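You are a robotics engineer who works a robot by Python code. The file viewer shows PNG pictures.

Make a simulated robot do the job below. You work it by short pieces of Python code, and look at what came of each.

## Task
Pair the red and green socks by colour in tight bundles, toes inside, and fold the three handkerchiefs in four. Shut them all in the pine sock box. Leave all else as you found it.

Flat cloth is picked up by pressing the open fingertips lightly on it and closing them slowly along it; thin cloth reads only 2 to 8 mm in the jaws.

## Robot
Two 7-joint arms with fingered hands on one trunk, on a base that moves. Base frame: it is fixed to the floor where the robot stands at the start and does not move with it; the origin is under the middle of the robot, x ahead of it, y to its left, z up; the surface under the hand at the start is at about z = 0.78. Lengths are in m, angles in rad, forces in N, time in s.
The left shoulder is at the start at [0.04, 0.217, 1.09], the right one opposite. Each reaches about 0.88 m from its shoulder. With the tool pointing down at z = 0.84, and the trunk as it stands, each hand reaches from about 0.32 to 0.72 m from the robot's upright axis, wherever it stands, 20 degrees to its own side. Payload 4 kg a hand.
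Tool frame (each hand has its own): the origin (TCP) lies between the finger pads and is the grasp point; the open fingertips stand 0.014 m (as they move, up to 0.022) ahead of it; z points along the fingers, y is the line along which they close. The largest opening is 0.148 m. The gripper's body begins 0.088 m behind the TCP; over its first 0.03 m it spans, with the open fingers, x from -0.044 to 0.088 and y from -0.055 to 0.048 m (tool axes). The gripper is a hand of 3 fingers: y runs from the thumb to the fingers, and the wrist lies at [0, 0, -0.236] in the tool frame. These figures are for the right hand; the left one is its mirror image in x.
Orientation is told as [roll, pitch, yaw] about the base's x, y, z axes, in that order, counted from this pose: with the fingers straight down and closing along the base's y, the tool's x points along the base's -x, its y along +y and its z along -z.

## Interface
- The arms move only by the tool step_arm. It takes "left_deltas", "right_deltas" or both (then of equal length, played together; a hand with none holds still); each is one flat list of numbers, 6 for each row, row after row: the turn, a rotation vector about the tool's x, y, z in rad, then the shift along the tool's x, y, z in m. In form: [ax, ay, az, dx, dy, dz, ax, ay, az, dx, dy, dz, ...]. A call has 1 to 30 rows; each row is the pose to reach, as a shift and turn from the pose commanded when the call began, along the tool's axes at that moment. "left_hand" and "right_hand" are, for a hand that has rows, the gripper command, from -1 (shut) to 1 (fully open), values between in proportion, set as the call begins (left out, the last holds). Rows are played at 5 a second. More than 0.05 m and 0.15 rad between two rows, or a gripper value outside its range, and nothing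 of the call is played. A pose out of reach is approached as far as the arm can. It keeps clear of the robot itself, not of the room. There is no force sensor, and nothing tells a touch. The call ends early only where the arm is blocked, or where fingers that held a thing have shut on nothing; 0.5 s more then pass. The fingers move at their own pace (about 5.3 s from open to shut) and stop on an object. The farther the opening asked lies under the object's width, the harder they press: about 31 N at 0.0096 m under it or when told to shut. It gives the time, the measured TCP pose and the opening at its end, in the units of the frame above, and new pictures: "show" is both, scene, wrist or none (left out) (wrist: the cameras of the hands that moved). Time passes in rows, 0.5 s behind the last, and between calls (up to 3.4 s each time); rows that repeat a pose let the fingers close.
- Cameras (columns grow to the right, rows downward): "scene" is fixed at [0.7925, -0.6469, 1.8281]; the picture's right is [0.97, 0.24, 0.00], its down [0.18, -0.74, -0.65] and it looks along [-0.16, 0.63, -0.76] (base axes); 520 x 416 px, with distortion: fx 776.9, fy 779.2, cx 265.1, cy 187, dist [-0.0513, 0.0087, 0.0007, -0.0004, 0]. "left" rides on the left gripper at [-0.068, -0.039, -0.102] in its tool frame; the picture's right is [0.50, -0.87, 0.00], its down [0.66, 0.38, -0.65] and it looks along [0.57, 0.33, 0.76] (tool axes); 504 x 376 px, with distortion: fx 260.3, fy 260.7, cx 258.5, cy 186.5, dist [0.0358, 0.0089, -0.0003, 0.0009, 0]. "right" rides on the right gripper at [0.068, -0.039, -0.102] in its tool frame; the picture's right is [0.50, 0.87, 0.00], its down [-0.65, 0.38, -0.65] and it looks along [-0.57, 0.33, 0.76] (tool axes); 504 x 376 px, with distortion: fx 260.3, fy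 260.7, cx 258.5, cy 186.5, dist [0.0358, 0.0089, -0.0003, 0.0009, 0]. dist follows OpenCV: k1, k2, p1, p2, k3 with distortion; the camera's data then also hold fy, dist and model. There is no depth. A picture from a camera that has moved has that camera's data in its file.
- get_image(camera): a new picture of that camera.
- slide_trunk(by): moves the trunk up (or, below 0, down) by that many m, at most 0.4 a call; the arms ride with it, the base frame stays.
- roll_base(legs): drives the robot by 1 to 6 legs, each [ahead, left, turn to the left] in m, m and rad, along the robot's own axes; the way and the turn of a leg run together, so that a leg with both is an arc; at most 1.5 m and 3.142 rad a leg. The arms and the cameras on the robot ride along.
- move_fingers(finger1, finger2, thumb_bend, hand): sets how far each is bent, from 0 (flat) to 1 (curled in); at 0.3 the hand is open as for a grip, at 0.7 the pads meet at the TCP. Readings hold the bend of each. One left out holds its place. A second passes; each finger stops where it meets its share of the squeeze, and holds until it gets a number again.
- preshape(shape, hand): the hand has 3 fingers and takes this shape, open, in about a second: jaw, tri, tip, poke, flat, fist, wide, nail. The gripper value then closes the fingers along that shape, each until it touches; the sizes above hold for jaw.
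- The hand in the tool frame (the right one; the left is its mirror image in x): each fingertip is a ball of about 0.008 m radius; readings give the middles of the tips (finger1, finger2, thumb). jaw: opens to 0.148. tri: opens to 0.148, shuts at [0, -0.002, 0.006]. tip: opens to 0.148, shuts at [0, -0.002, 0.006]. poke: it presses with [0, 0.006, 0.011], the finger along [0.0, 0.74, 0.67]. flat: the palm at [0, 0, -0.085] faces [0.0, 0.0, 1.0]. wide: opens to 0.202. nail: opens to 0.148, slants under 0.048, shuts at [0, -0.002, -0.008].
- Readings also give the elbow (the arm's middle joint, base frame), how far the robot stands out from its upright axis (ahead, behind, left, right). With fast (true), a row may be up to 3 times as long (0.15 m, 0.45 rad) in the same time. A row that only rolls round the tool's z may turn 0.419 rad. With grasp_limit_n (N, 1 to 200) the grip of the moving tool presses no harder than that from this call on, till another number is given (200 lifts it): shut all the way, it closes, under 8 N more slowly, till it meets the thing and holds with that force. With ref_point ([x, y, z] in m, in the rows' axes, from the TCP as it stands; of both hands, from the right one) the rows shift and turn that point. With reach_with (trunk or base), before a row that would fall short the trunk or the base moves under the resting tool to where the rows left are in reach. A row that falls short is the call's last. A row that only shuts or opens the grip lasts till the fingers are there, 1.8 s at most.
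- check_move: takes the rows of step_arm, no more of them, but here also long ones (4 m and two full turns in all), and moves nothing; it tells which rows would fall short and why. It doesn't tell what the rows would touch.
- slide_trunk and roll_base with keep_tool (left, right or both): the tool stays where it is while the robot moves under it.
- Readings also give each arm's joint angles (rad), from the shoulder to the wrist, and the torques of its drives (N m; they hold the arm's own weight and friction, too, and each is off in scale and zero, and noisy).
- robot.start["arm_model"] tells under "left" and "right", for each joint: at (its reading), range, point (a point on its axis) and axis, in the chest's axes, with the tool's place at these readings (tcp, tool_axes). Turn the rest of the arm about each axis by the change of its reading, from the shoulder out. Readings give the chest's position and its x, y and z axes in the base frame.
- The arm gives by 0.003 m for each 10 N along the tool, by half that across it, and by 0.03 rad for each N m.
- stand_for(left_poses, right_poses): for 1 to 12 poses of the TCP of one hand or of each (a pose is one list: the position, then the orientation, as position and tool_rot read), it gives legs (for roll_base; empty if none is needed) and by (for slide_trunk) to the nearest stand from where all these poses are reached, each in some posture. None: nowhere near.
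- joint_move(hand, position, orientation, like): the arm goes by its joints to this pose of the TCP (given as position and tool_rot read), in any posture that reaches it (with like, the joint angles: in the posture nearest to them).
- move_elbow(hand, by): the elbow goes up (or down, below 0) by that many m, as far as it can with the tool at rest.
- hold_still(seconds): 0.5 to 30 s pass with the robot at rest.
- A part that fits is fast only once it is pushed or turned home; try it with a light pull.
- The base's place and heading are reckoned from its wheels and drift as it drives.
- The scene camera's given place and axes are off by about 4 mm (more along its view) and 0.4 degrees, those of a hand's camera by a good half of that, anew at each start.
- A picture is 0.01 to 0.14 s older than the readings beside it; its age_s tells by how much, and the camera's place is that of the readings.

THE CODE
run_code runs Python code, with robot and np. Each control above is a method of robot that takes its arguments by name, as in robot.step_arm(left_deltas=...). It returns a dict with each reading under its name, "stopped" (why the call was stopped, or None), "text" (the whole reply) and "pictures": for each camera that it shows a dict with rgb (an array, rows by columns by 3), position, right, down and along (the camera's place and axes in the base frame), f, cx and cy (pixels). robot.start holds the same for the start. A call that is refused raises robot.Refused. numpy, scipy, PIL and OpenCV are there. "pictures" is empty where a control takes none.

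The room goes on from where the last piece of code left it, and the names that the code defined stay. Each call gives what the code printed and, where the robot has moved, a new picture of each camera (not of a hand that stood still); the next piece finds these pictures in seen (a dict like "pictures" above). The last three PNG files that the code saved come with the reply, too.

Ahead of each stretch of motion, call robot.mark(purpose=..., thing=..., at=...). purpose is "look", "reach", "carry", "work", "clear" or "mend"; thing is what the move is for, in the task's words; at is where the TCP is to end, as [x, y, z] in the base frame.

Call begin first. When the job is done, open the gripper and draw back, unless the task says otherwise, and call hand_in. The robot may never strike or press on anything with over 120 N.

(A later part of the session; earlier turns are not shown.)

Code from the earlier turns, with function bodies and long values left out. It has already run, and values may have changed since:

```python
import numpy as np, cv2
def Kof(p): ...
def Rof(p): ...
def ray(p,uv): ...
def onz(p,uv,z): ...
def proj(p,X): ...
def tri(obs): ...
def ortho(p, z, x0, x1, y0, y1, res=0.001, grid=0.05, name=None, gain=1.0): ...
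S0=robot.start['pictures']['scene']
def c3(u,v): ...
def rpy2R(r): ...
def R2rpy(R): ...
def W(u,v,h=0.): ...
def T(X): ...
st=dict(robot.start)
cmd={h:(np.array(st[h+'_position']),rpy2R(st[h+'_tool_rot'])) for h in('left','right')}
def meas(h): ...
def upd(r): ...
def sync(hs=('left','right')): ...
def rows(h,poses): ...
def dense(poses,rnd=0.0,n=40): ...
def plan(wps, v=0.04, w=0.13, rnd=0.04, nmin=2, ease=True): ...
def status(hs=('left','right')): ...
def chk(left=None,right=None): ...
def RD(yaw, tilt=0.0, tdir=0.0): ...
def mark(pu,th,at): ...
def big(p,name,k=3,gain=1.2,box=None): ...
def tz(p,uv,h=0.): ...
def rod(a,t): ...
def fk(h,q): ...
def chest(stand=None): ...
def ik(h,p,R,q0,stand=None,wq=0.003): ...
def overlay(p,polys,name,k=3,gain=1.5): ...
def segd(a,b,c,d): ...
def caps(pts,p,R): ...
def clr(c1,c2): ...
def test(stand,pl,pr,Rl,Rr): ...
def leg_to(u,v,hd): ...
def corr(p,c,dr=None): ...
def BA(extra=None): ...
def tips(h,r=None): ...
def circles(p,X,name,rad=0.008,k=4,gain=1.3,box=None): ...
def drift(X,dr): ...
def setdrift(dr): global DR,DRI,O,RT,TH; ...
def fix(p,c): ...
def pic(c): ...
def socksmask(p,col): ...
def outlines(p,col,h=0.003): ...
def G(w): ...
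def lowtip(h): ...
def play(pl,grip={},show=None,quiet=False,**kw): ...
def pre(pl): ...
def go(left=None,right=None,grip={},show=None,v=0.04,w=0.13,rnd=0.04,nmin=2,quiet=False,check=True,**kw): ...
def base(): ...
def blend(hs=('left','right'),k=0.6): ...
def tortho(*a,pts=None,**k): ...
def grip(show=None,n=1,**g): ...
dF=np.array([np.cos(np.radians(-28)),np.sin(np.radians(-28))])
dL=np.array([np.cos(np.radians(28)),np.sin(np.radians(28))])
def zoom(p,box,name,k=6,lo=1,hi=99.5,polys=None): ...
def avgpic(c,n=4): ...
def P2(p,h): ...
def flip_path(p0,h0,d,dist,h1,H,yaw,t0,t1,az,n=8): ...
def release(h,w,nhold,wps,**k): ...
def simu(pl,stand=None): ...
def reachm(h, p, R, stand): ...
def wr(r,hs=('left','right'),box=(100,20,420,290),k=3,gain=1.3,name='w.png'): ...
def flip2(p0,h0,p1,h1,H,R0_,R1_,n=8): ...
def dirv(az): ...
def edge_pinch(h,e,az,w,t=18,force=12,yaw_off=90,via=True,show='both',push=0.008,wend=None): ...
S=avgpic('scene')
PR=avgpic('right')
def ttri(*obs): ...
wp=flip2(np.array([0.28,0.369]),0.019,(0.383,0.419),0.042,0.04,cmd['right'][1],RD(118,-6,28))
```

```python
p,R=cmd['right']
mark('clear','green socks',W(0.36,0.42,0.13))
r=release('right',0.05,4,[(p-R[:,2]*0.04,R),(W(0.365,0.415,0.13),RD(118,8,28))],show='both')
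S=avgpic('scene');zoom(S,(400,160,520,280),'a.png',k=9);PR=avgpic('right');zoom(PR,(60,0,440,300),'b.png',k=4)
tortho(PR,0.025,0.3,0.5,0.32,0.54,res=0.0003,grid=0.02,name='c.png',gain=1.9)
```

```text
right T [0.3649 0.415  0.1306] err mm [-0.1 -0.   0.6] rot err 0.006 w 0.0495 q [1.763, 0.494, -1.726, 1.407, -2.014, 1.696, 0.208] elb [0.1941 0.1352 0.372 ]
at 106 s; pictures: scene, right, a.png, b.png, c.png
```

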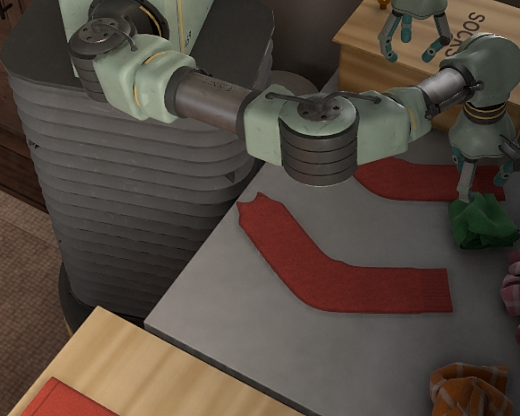

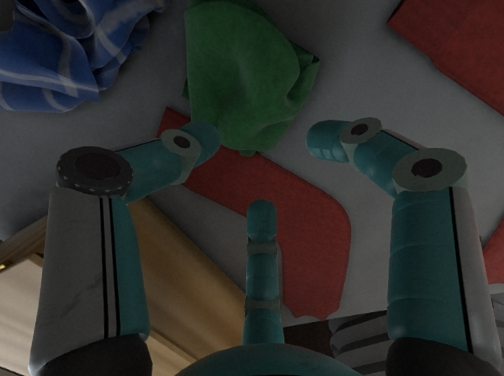

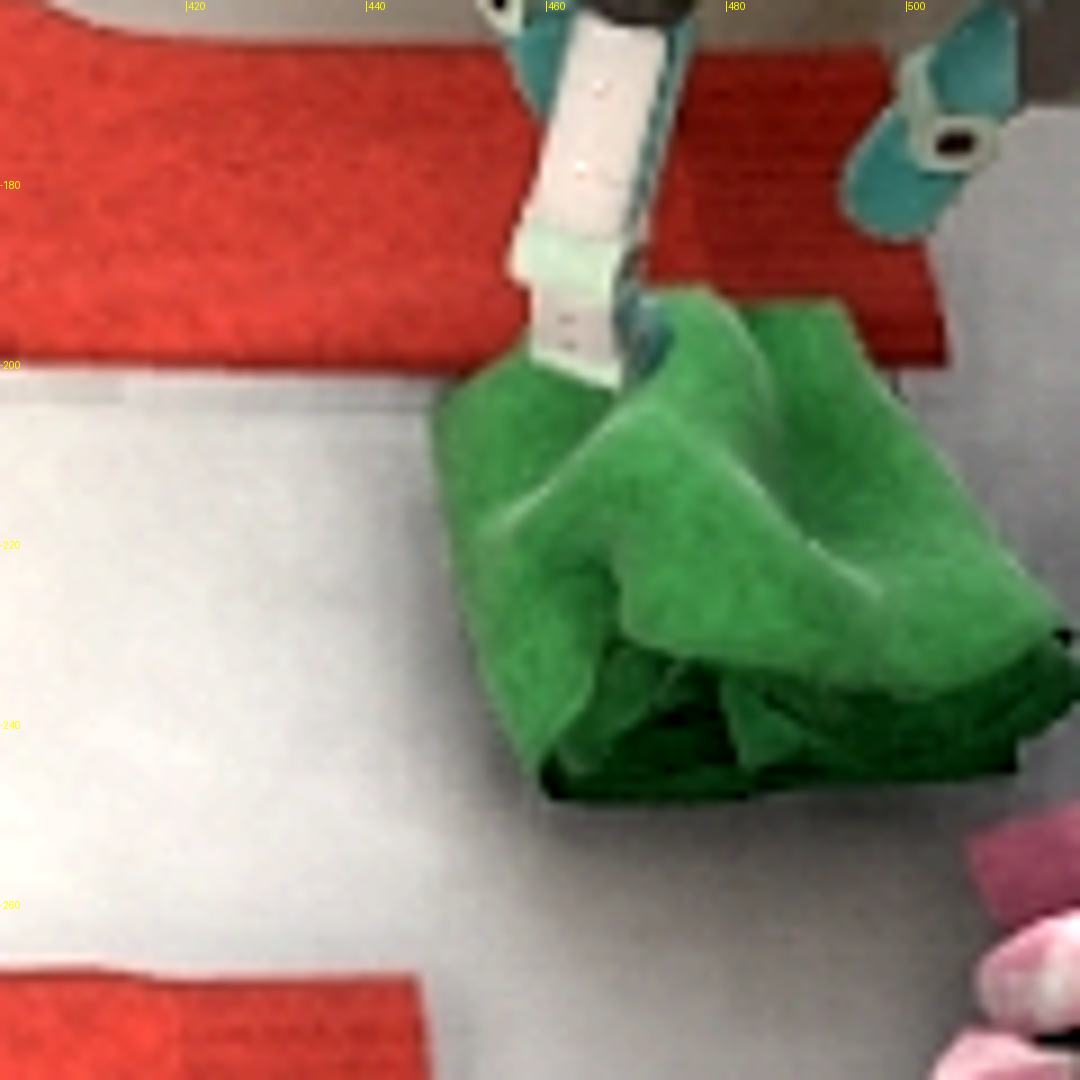

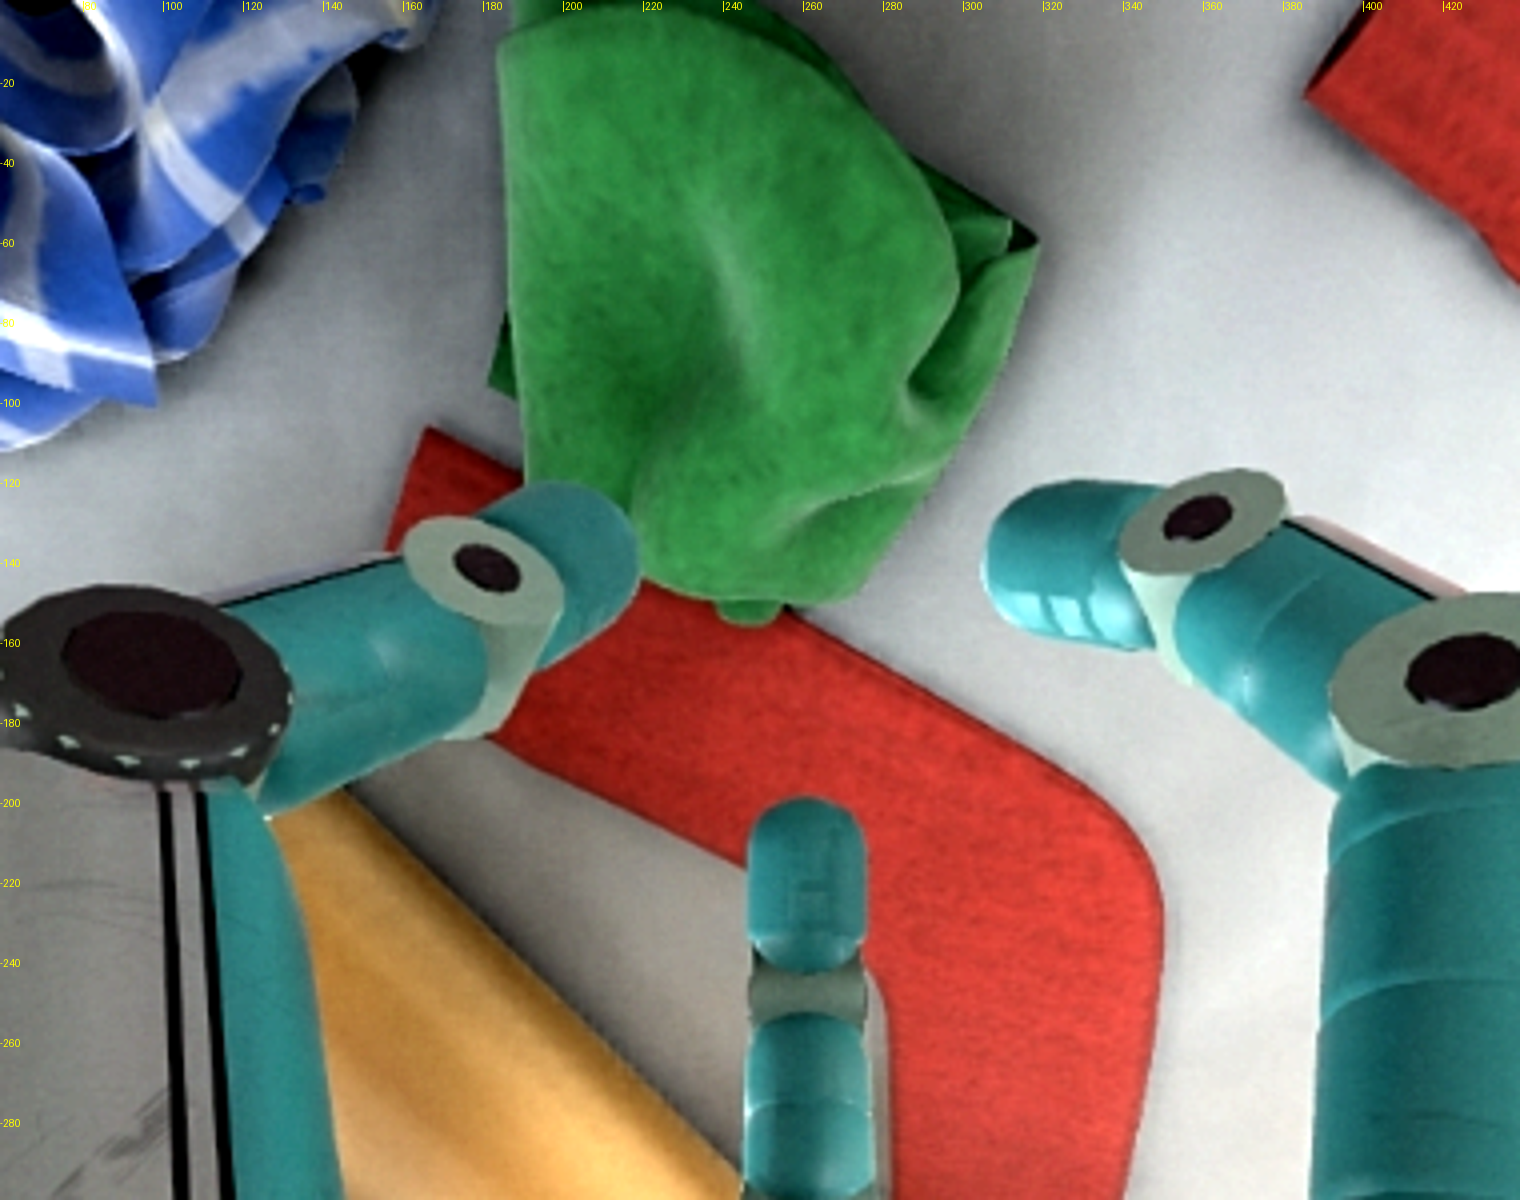

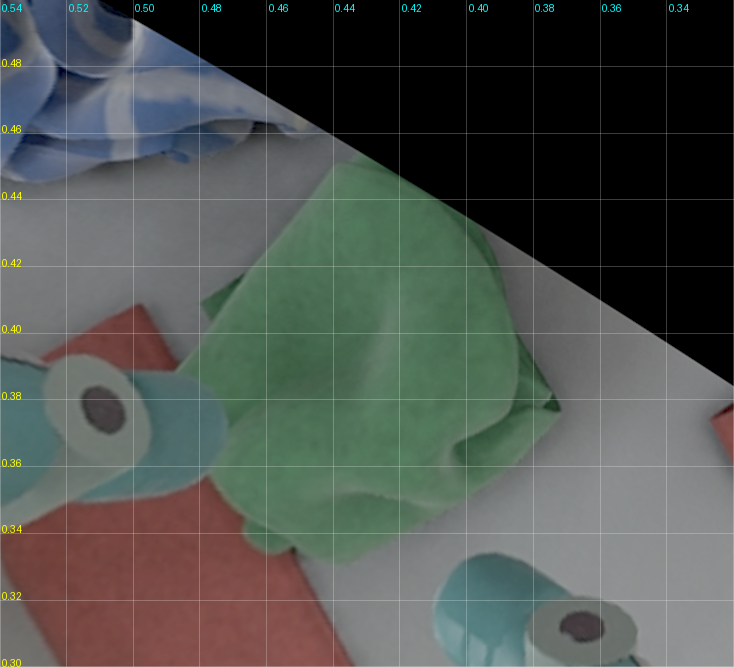

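```python
zoom(PR,(0,160,260,376),'a.png',k=6)
PL=avgpic('left');zoom(PL,(0,0,504,376),'b.png',k=3)
S0c=fix(S0,'scene')
for h in(0.10,0.11,0.12,0.13): print(h,[tz(S0c,c3(*q),h)[:2] for q in[(997,120),(1088,2),(1558,315),(1150,25),(1558,22)]])
print([tz(S0c,c3(*q),0)[:2] for q in[(1018,272),(1515,460)]])
```

```text
0.1 [array([-0.0036,  0.6438]), array([-0.0062,  0.7875]), array([0.3665, 0.6472]), array([0.0408, 0.7849]), array([0.2789, 0.9269])]
0.11 [array([0.0014, 0.6322]), array([-0.0011,  0.7745]), array([0.3676, 0.6356]), array([0.0454, 0.7719]), array([0.281 , 0.9124])]
0.12 [array([0.0064, 0.6207]), array([0.0039, 0.7614]), array([0.3688, 0.6241]), array([0.05  , 0.7589]), array([0.283 , 0.8979])]
0.13 [array([0.0114, 0.6092]), array([0.009 , 0.7484]), array([0.3699, 0.6125]), array([0.0545, 0.7459]), array([0.2851, 0.8834])]
[array([0.029 , 0.6234]), array([0.3719, 0.6227])]
at 106 s; pictures: a.png, b.png
```

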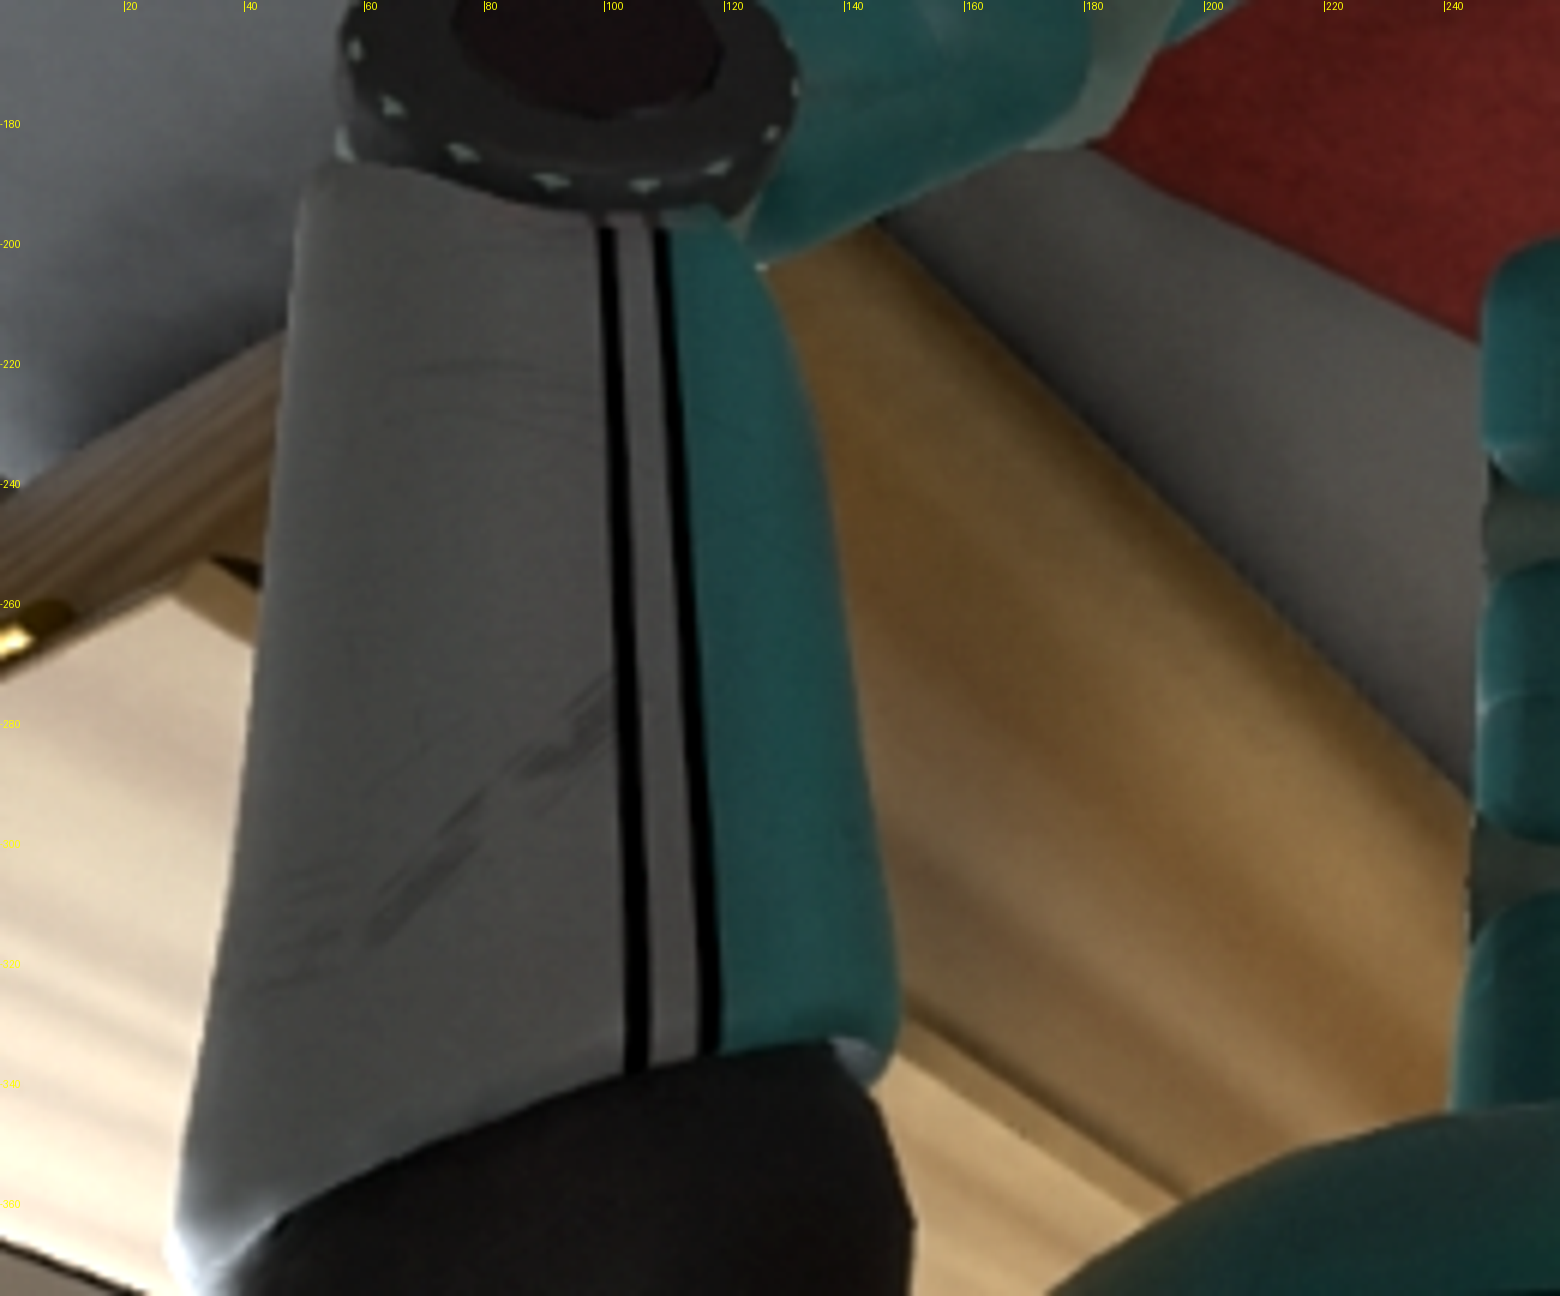

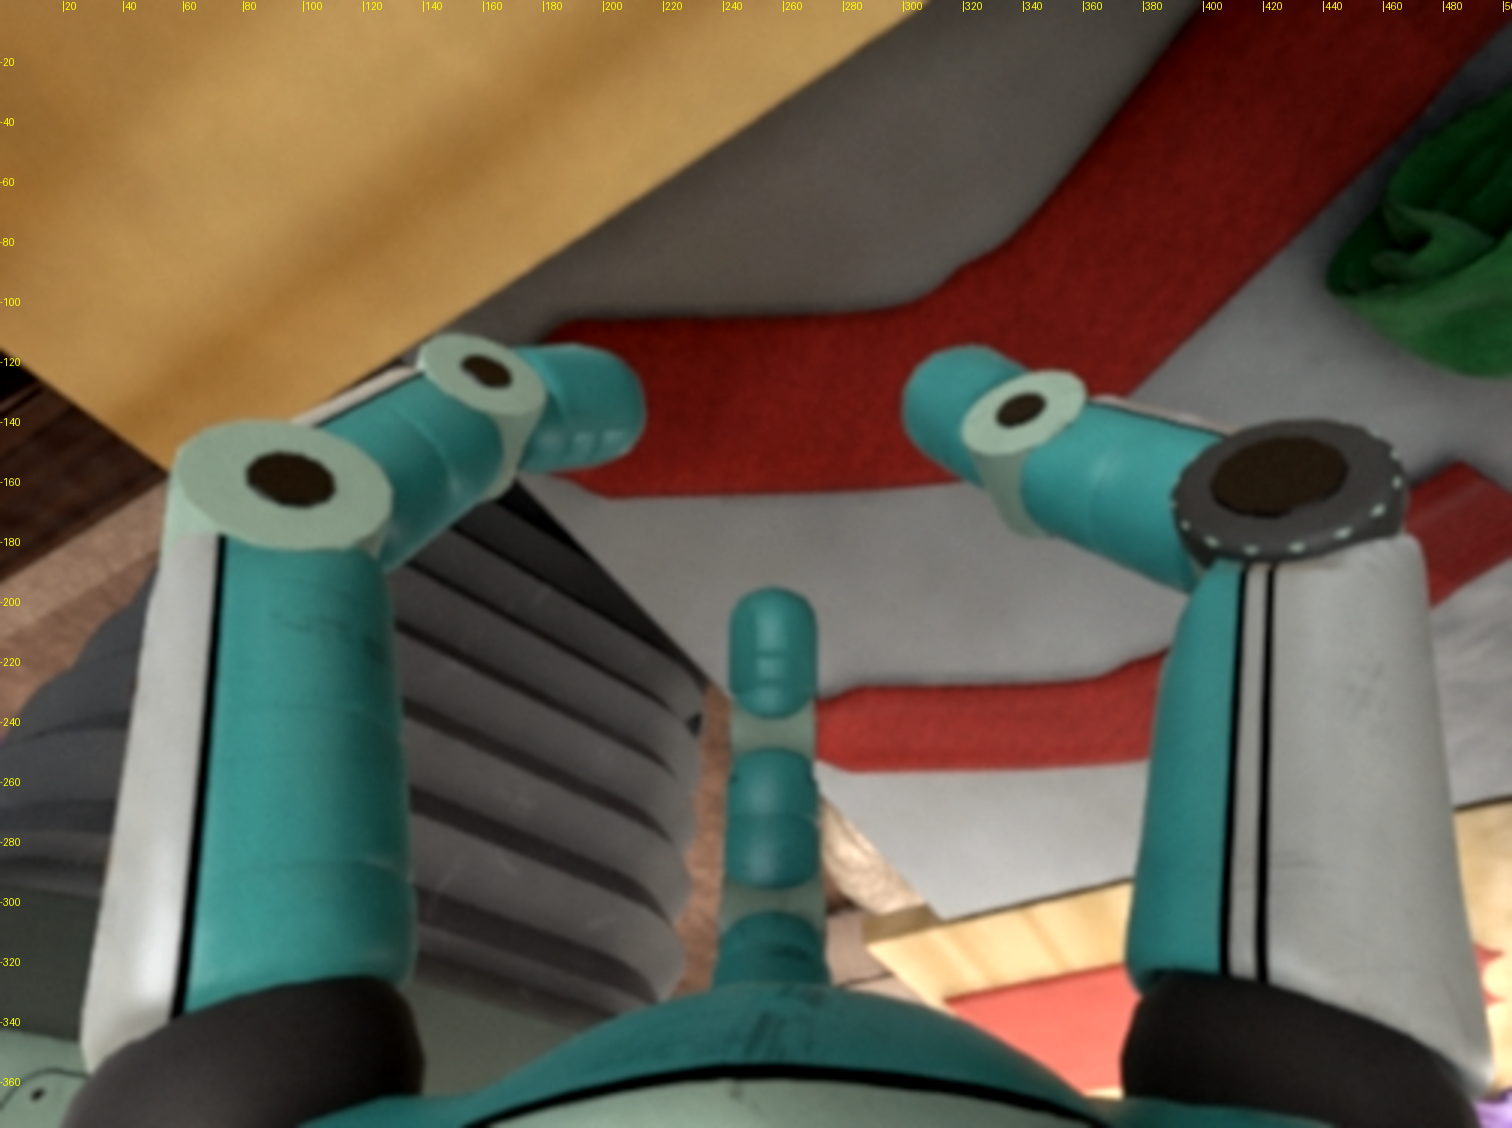

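```python
S=avgpic('scene')
rT=np.array([0.049,0.5325]);rC=np.array([0.351,0.5235])
sT=rT+0.018*dF;sC=rC-0.009*dL
arc=[(0.19,0.14,22),(0.195,0.115,20),(0.222,0.093,14),(0.247,0.055,6),(0.263,0.0225,0)]
seqL=[(W(0.09,0.54,0.19),RD(72)),(P2(rT,0.09),RD(62)),(P2(rT,0.015),RD(62)),(P2(sT,0.015),RD(62)),(W(sT[0],0.51,0.14),RD(62))]+[(W(sT[0],v,h),RD(62,t,-90)) for v,h,t in arc]
seqR=[(W(0.355,0.48,0.13),RD(118)),(P2(rC,0.09),RD(118)),(P2(rC,0.015),RD(118)),(P2(sC,0.015),RD(118)),(W(sC[0],0.51,0.14),RD(118))]+[(W(sC[0],v-0.004,h),RD(118)) for v,h,t in arc]
pl=plan({'left':seqL,'right':seqR},v=0.03,rnd=0.0);print(len(pl['left']),pre(pl));simu(pl)
print(T(st['chest position']))
```

```text
32 True
[(0, 0, 132), (0, 0, 133), (0, 0, 141), (0, 0, 144), (0, 0, 145), (0, 0, 145), (0, 0, 144), (0, 0, 145), (0, 0, 145), (0, 0, 144), (0, 0, 129), (0, 0, 130), (0, 0, 129), (0, 0, 128), (0, 0, 125), (0, 0, 133), (0, 0, 138), (0, 0, 142), (0, 0, 135), (0, 0, 127), (0, 0, 117), (0, 0, 107), (0, 0, 96), (0, 0, 85), (0, 0, 74), (0, 0, 64), (0, 0, 65), (0, 0, 66), (0, 0, 63), (1, 0, 56), (3, 0, 54), (4, 0, 53)]
{'left': array([ 1.3589, -0.3614, -1.5743,  1.6405, -2.4495,  2.0287,  0.5199]), 'right': array([ 1.6208,  0.801 , -1.8163,  1.5376, -2.0082,  1.6098,  0.067 ])}
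[-0.256   0.3851  0.3163]
at 106 s; pictures: scene
```

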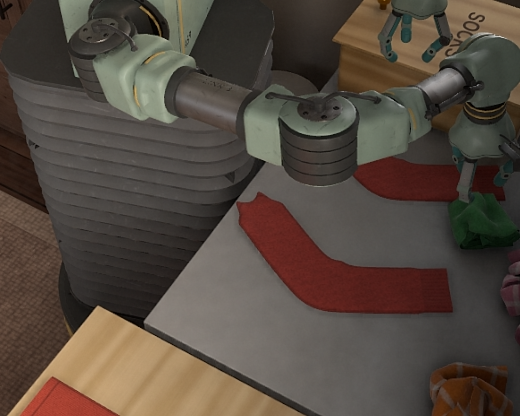

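```python
mark('reach','red sock',P2(rT,0.016))
go(left=[(W(0.08,0.54,0.18),RD(70)),(P2(rT,0.09),RD(62)),(P2(rT,0.035),RD(62)),(P2(rT,0.0158),RD(62))],right=[(W(0.355,0.49,0.125),RD(118)),(P2(rC,0.09),RD(118)),(P2(rC,0.035),RD(118)),(P2(rC,0.0158),RD(118))],grip={'left':G(0.044),'right':G(0.044)},v=0.022,rnd=0.03)
print(lowtip('left'),lowtip('right'))
wr(None,name='w0.png')
```

```text
left T [0.0484 0.5335 0.0174] err mm [-0.3  1.1  1.6] rot err 0.005 w 0.0435 q [1.497, 0.375, -1.705, 2.238, -2.307, 1.812, 0.515] elb [0.0043 0.7944 0.283 ]
right T [0.3508 0.5232 0.0178] err mm [-0.3 -0.3  2. ] rot err 0.003 w 0.042 q [1.559, 0.103, -1.777, 0.895, -1.953, 1.658, 0.103] elb [0.1865 0.2786 0.302 ]
[0.0029 0.003  0.0034] [0.0045 0.003  0.003 ]
at 109 s; pictures: scene, right, left, w0.png
```

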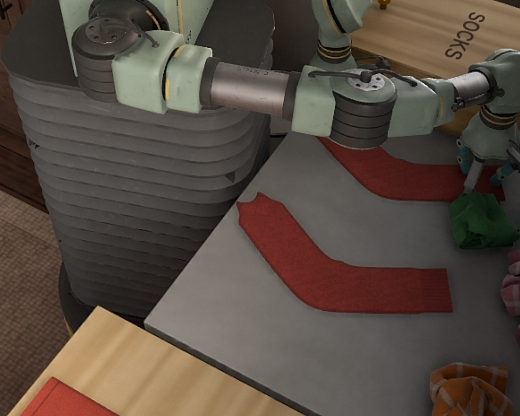

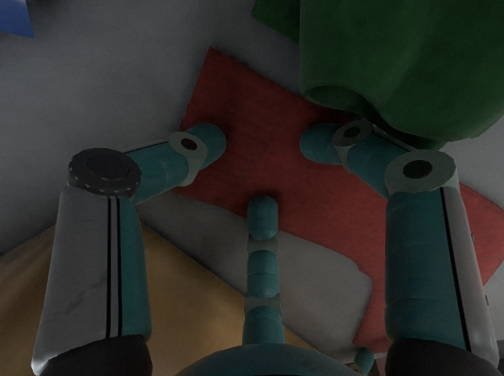

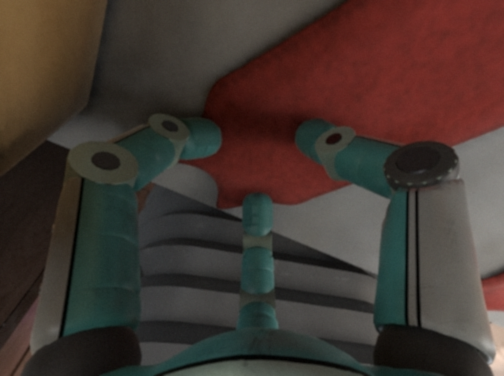

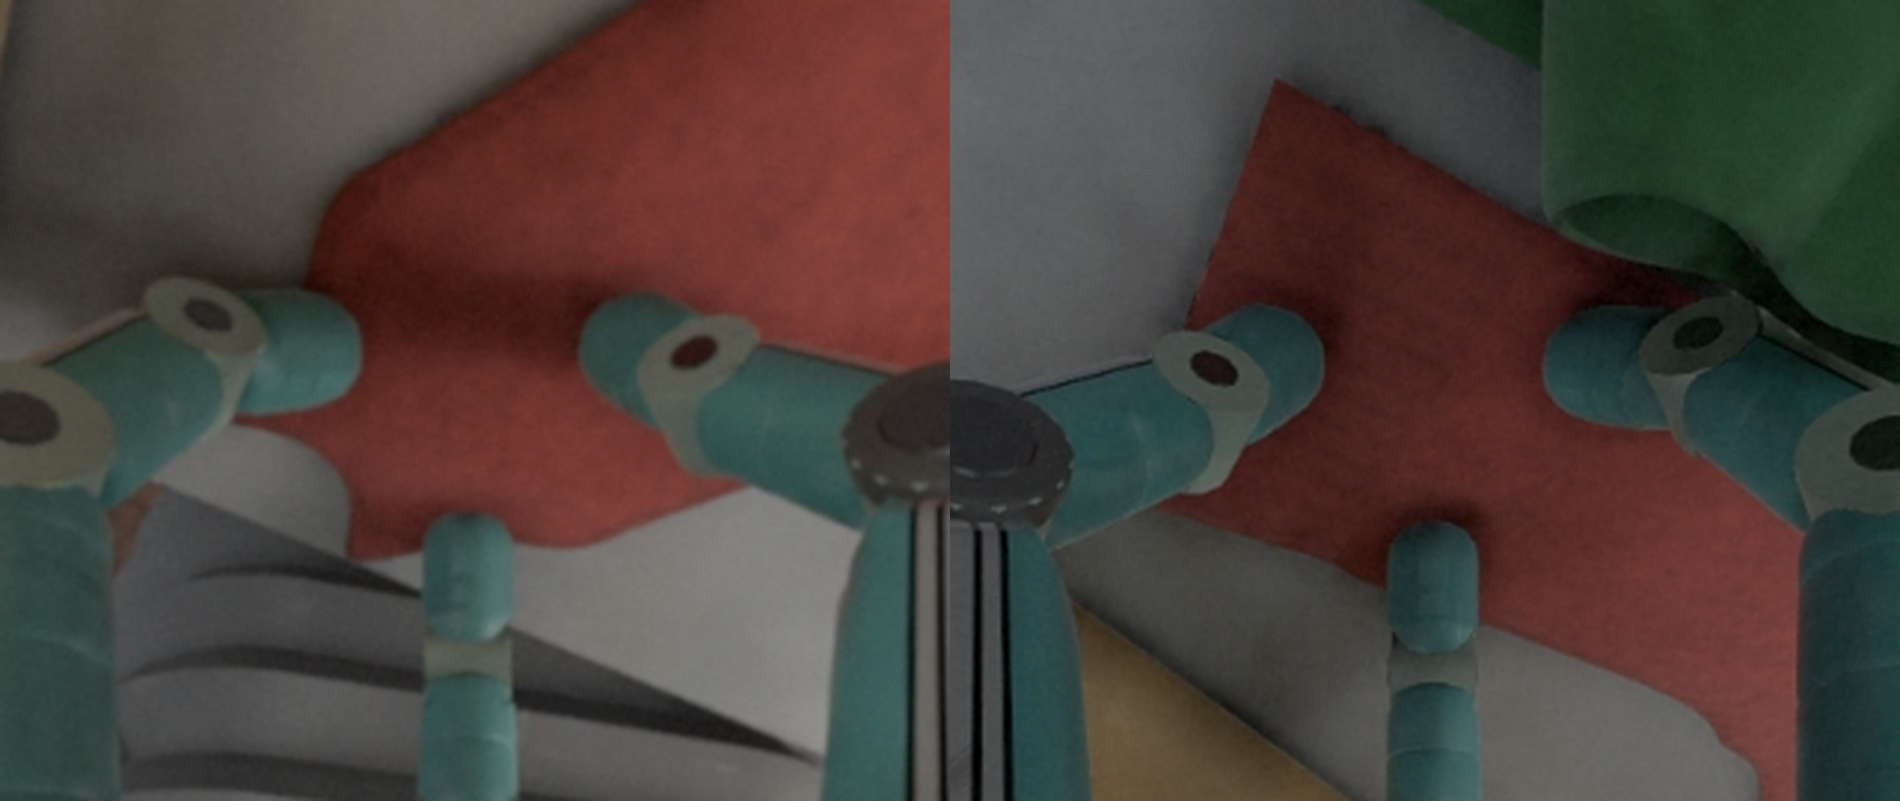

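```python
m=9
pl={'left':[(P2(rT+(sT-rT)*s,0.0158),RD(62)) for s in np.linspace(1/m,1,m)],'right':[(P2(rC+(sC-rC)*s,0.0158),RD(118)) for s in np.linspace(1/m,1,m)]}
r=play(pl,grip={'left':-1,'right':-1},grasp_limit_n=15,show='both');wr(r,name='w0.png')
print(st['left_fingertips'],st['right_fingertips'])
mark('carry','red sock',W(sT[0],0.19,0.14))
r=go(left=[(W(sT[0],0.51,0.145),RD(62)),(W(sT[0],0.19,0.145),RD(62,22,-90))],right=[(W(sC[0],0.51,0.145),RD(118)),(W(sC[0],0.186,0.145),RD(118))],v=0.025,show='both')
wr(r,box=(0,0,504,376),k=2);big(r['pictures']['scene'],'a.png',k=3)
```

```text
left T [0.0646 0.5254 0.0178] err mm [0.1 1.4 2. ] rot err 0.005 w 0.0 q [1.501, 0.344, -1.7, 2.169, -2.292, 1.805, 0.48] elb [0.0111 0.7849 0.284 ]
right T [0.3433 0.5191 0.0183] err mm [ 0.1 -0.2  2.5] rot err 0.002 w 0.0 q [1.562, 0.131, -1.775, 0.967, -1.96, 1.651, 0.148] elb [0.1886 0.2677 0.304 ]
[[-0.0094, 0.0068, 0.0066], [0.0077, 0.0057, 0.0071], [0.0005, -0.0081, 0.0064]] [[0.0086, 0.0065, 0.0059], [-0.0078, 0.0059, 0.0065], [0.0003, -0.0085, 0.0074]]
left T [0.0641 0.1903 0.1443] err mm [-0.7  0.5 -0.7] rot err 0.005 w 0.0 q [1.525, -0.365, -1.379, 1.684, -2.178, 1.703, 0.721] elb [0.0663 0.5365 0.304 ]
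right T [0.3427 0.1854 0.1452] err mm [-0.5 -0.5  0.2] rot err 0.003 w 0.0 q [1.929, 0.955, -1.902, 1.58, -1.951, 1.84, -0.176] elb [ 0.1319 -0.026   0.386 ]
at 116 s; pictures: scene, right, left, w0.png, w.png, a.png
```

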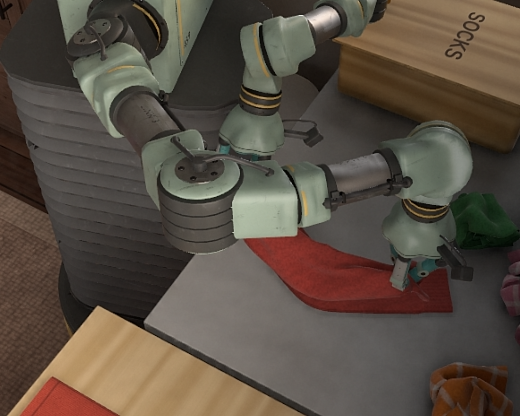

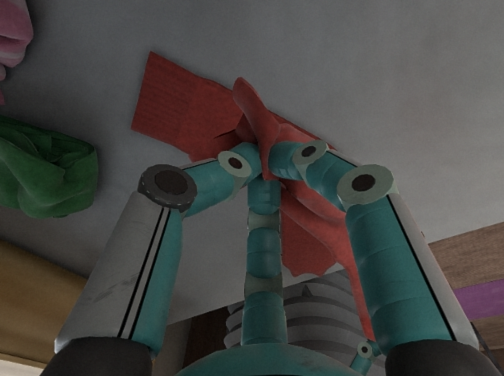

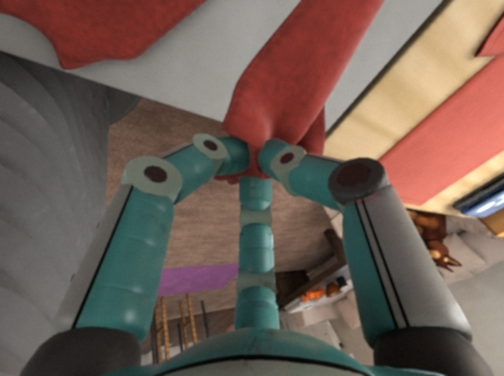

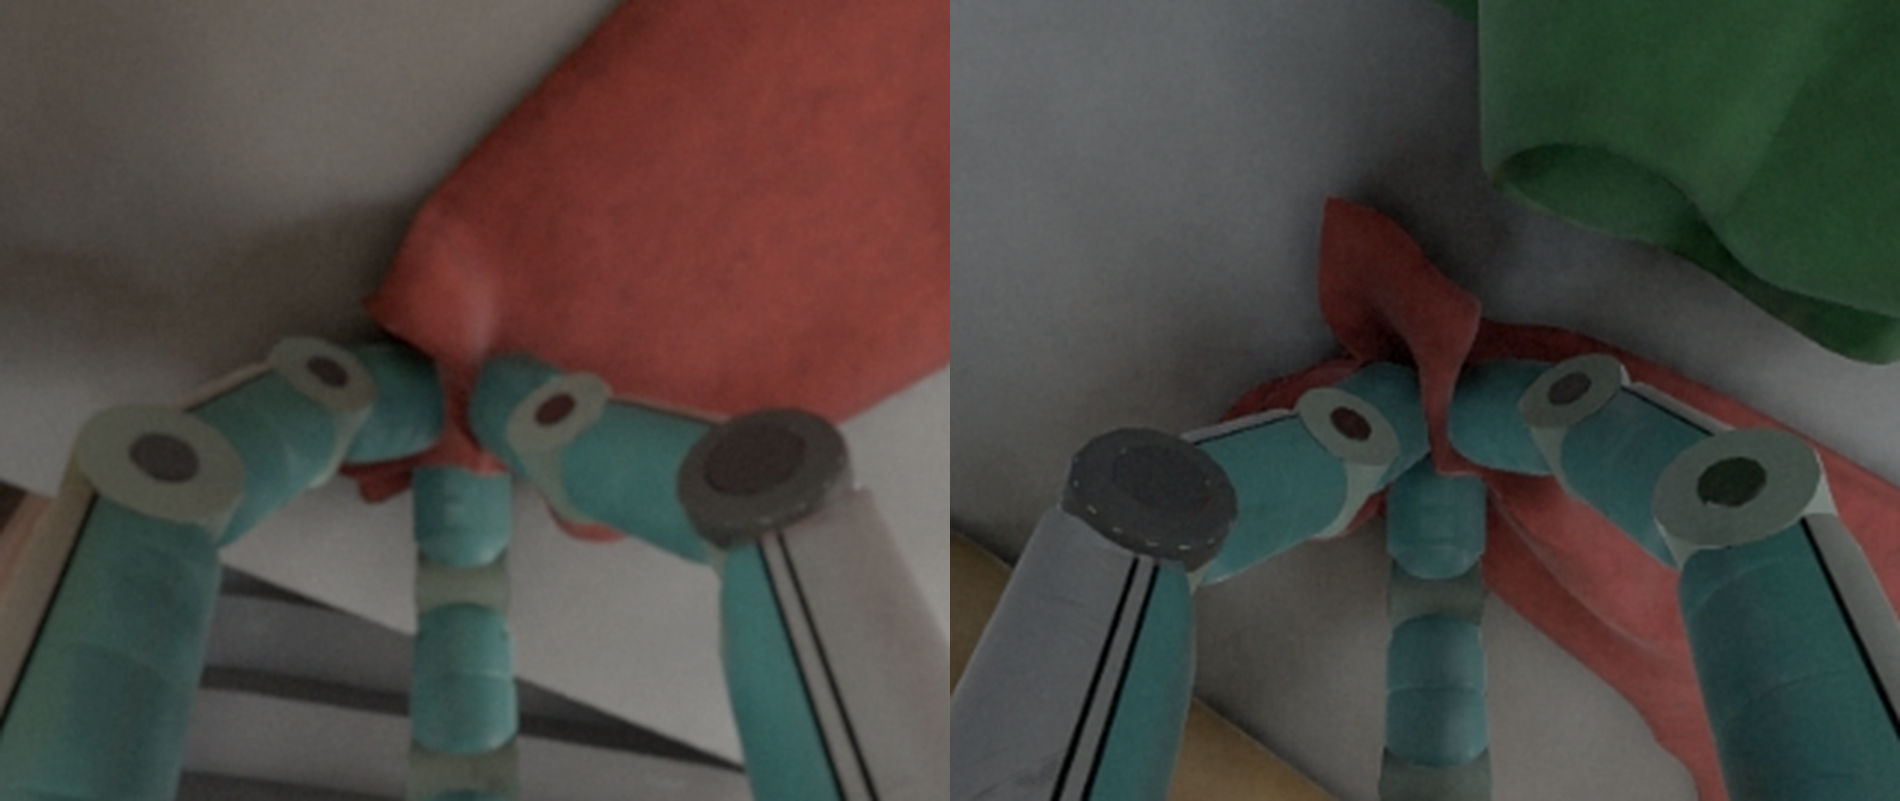

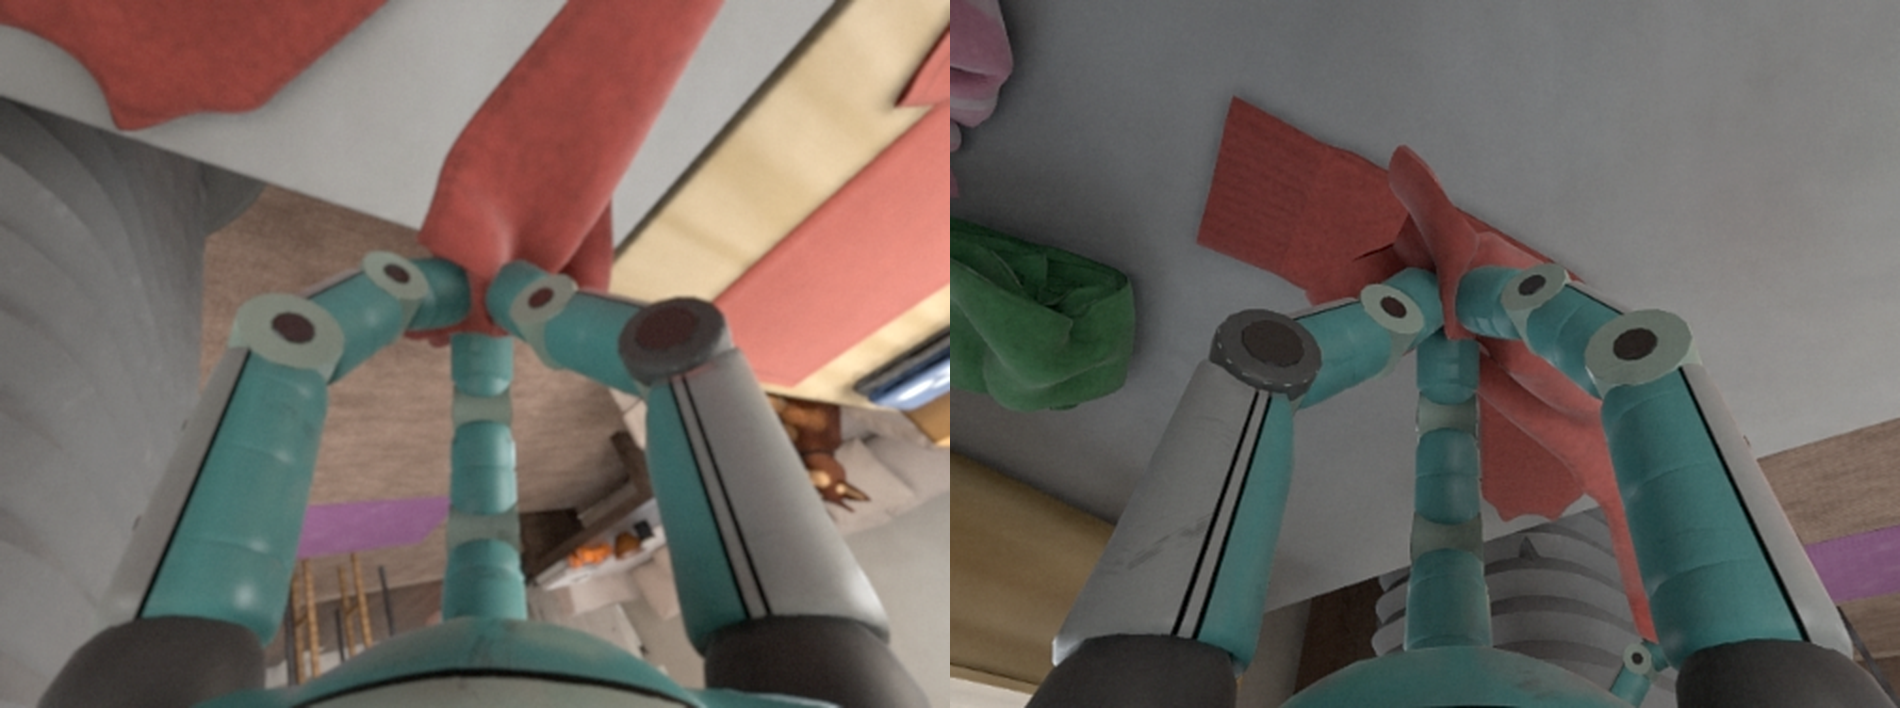

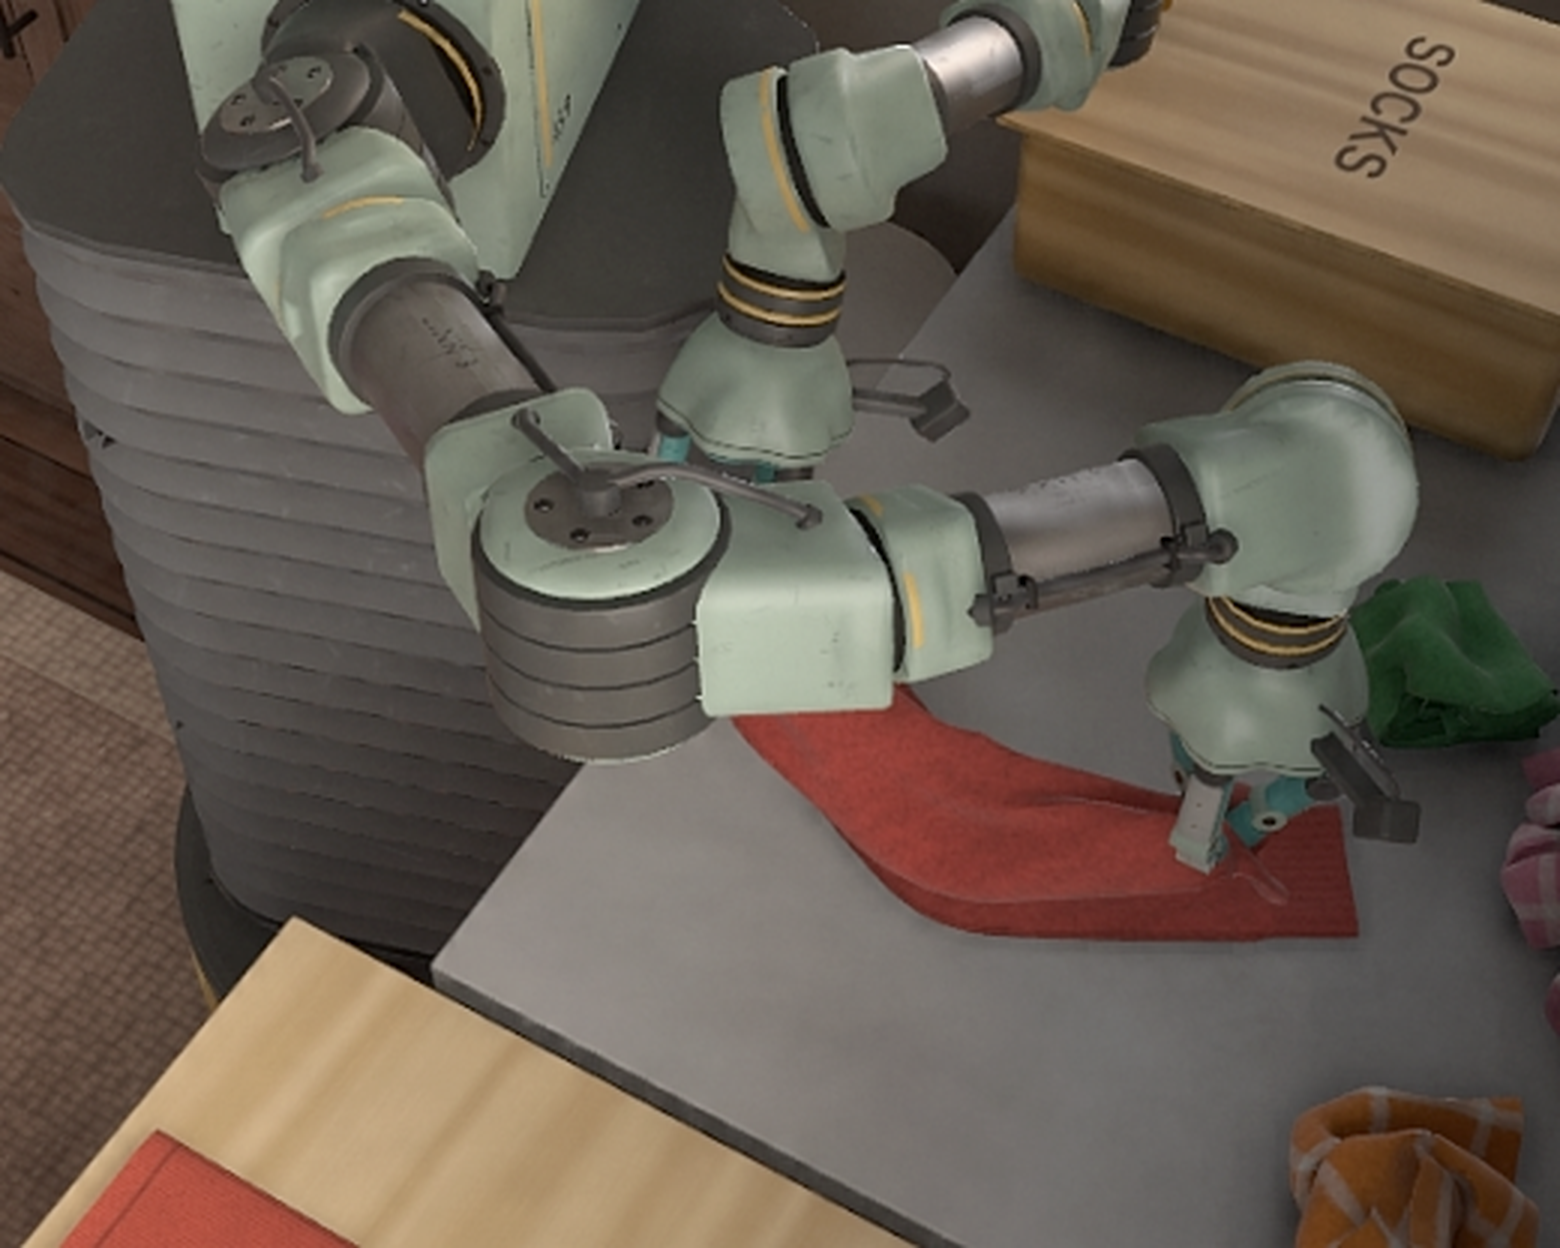

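```python
S=fix(r['pictures']['scene'],'scene');print(tz(S,c3(950,899),0.035))
arc=[(0.195,0.115,20),(0.222,0.093,14),(0.247,0.055,7),(0.263,0.0225,3)]
mark('carry','red sock',W(sT[0],0.263,0.0225))
r=go(left=[(W(sT[0],v,h),RD(62,t,-90)) for v,h,t in arc],right=[(W(sC[0],v-0.004,h),RD(118)) for v,h,t in arc],v=0.016,rnd=0.015,show='both')
S=avgpic('scene');zoom(S,(220,170,470,330),'a.png');wr(r,box=(0,0,504,376),k=2)
```

```text
[0.2213 0.1474 0.035 ]
left T [0.0642 0.2632 0.0216] err mm [-0.6  0.4 -0.9] rot err 0.005 w 0.0 q [1.477, -0.351, -1.679, 1.677, -2.232, 1.766, 0.691] elb [0.0659 0.5416 0.277 ]
right T [0.3432 0.2587 0.0237] err mm [ 0.  -0.3  1.2] rot err 0.006 w 0.0 q [1.635, 0.808, -1.84, 1.562, -2.002, 1.588, 0.094] elb [0.1693 0.0252 0.321 ]
at 119 s; pictures: scene, right, left, a.png, w.png
```

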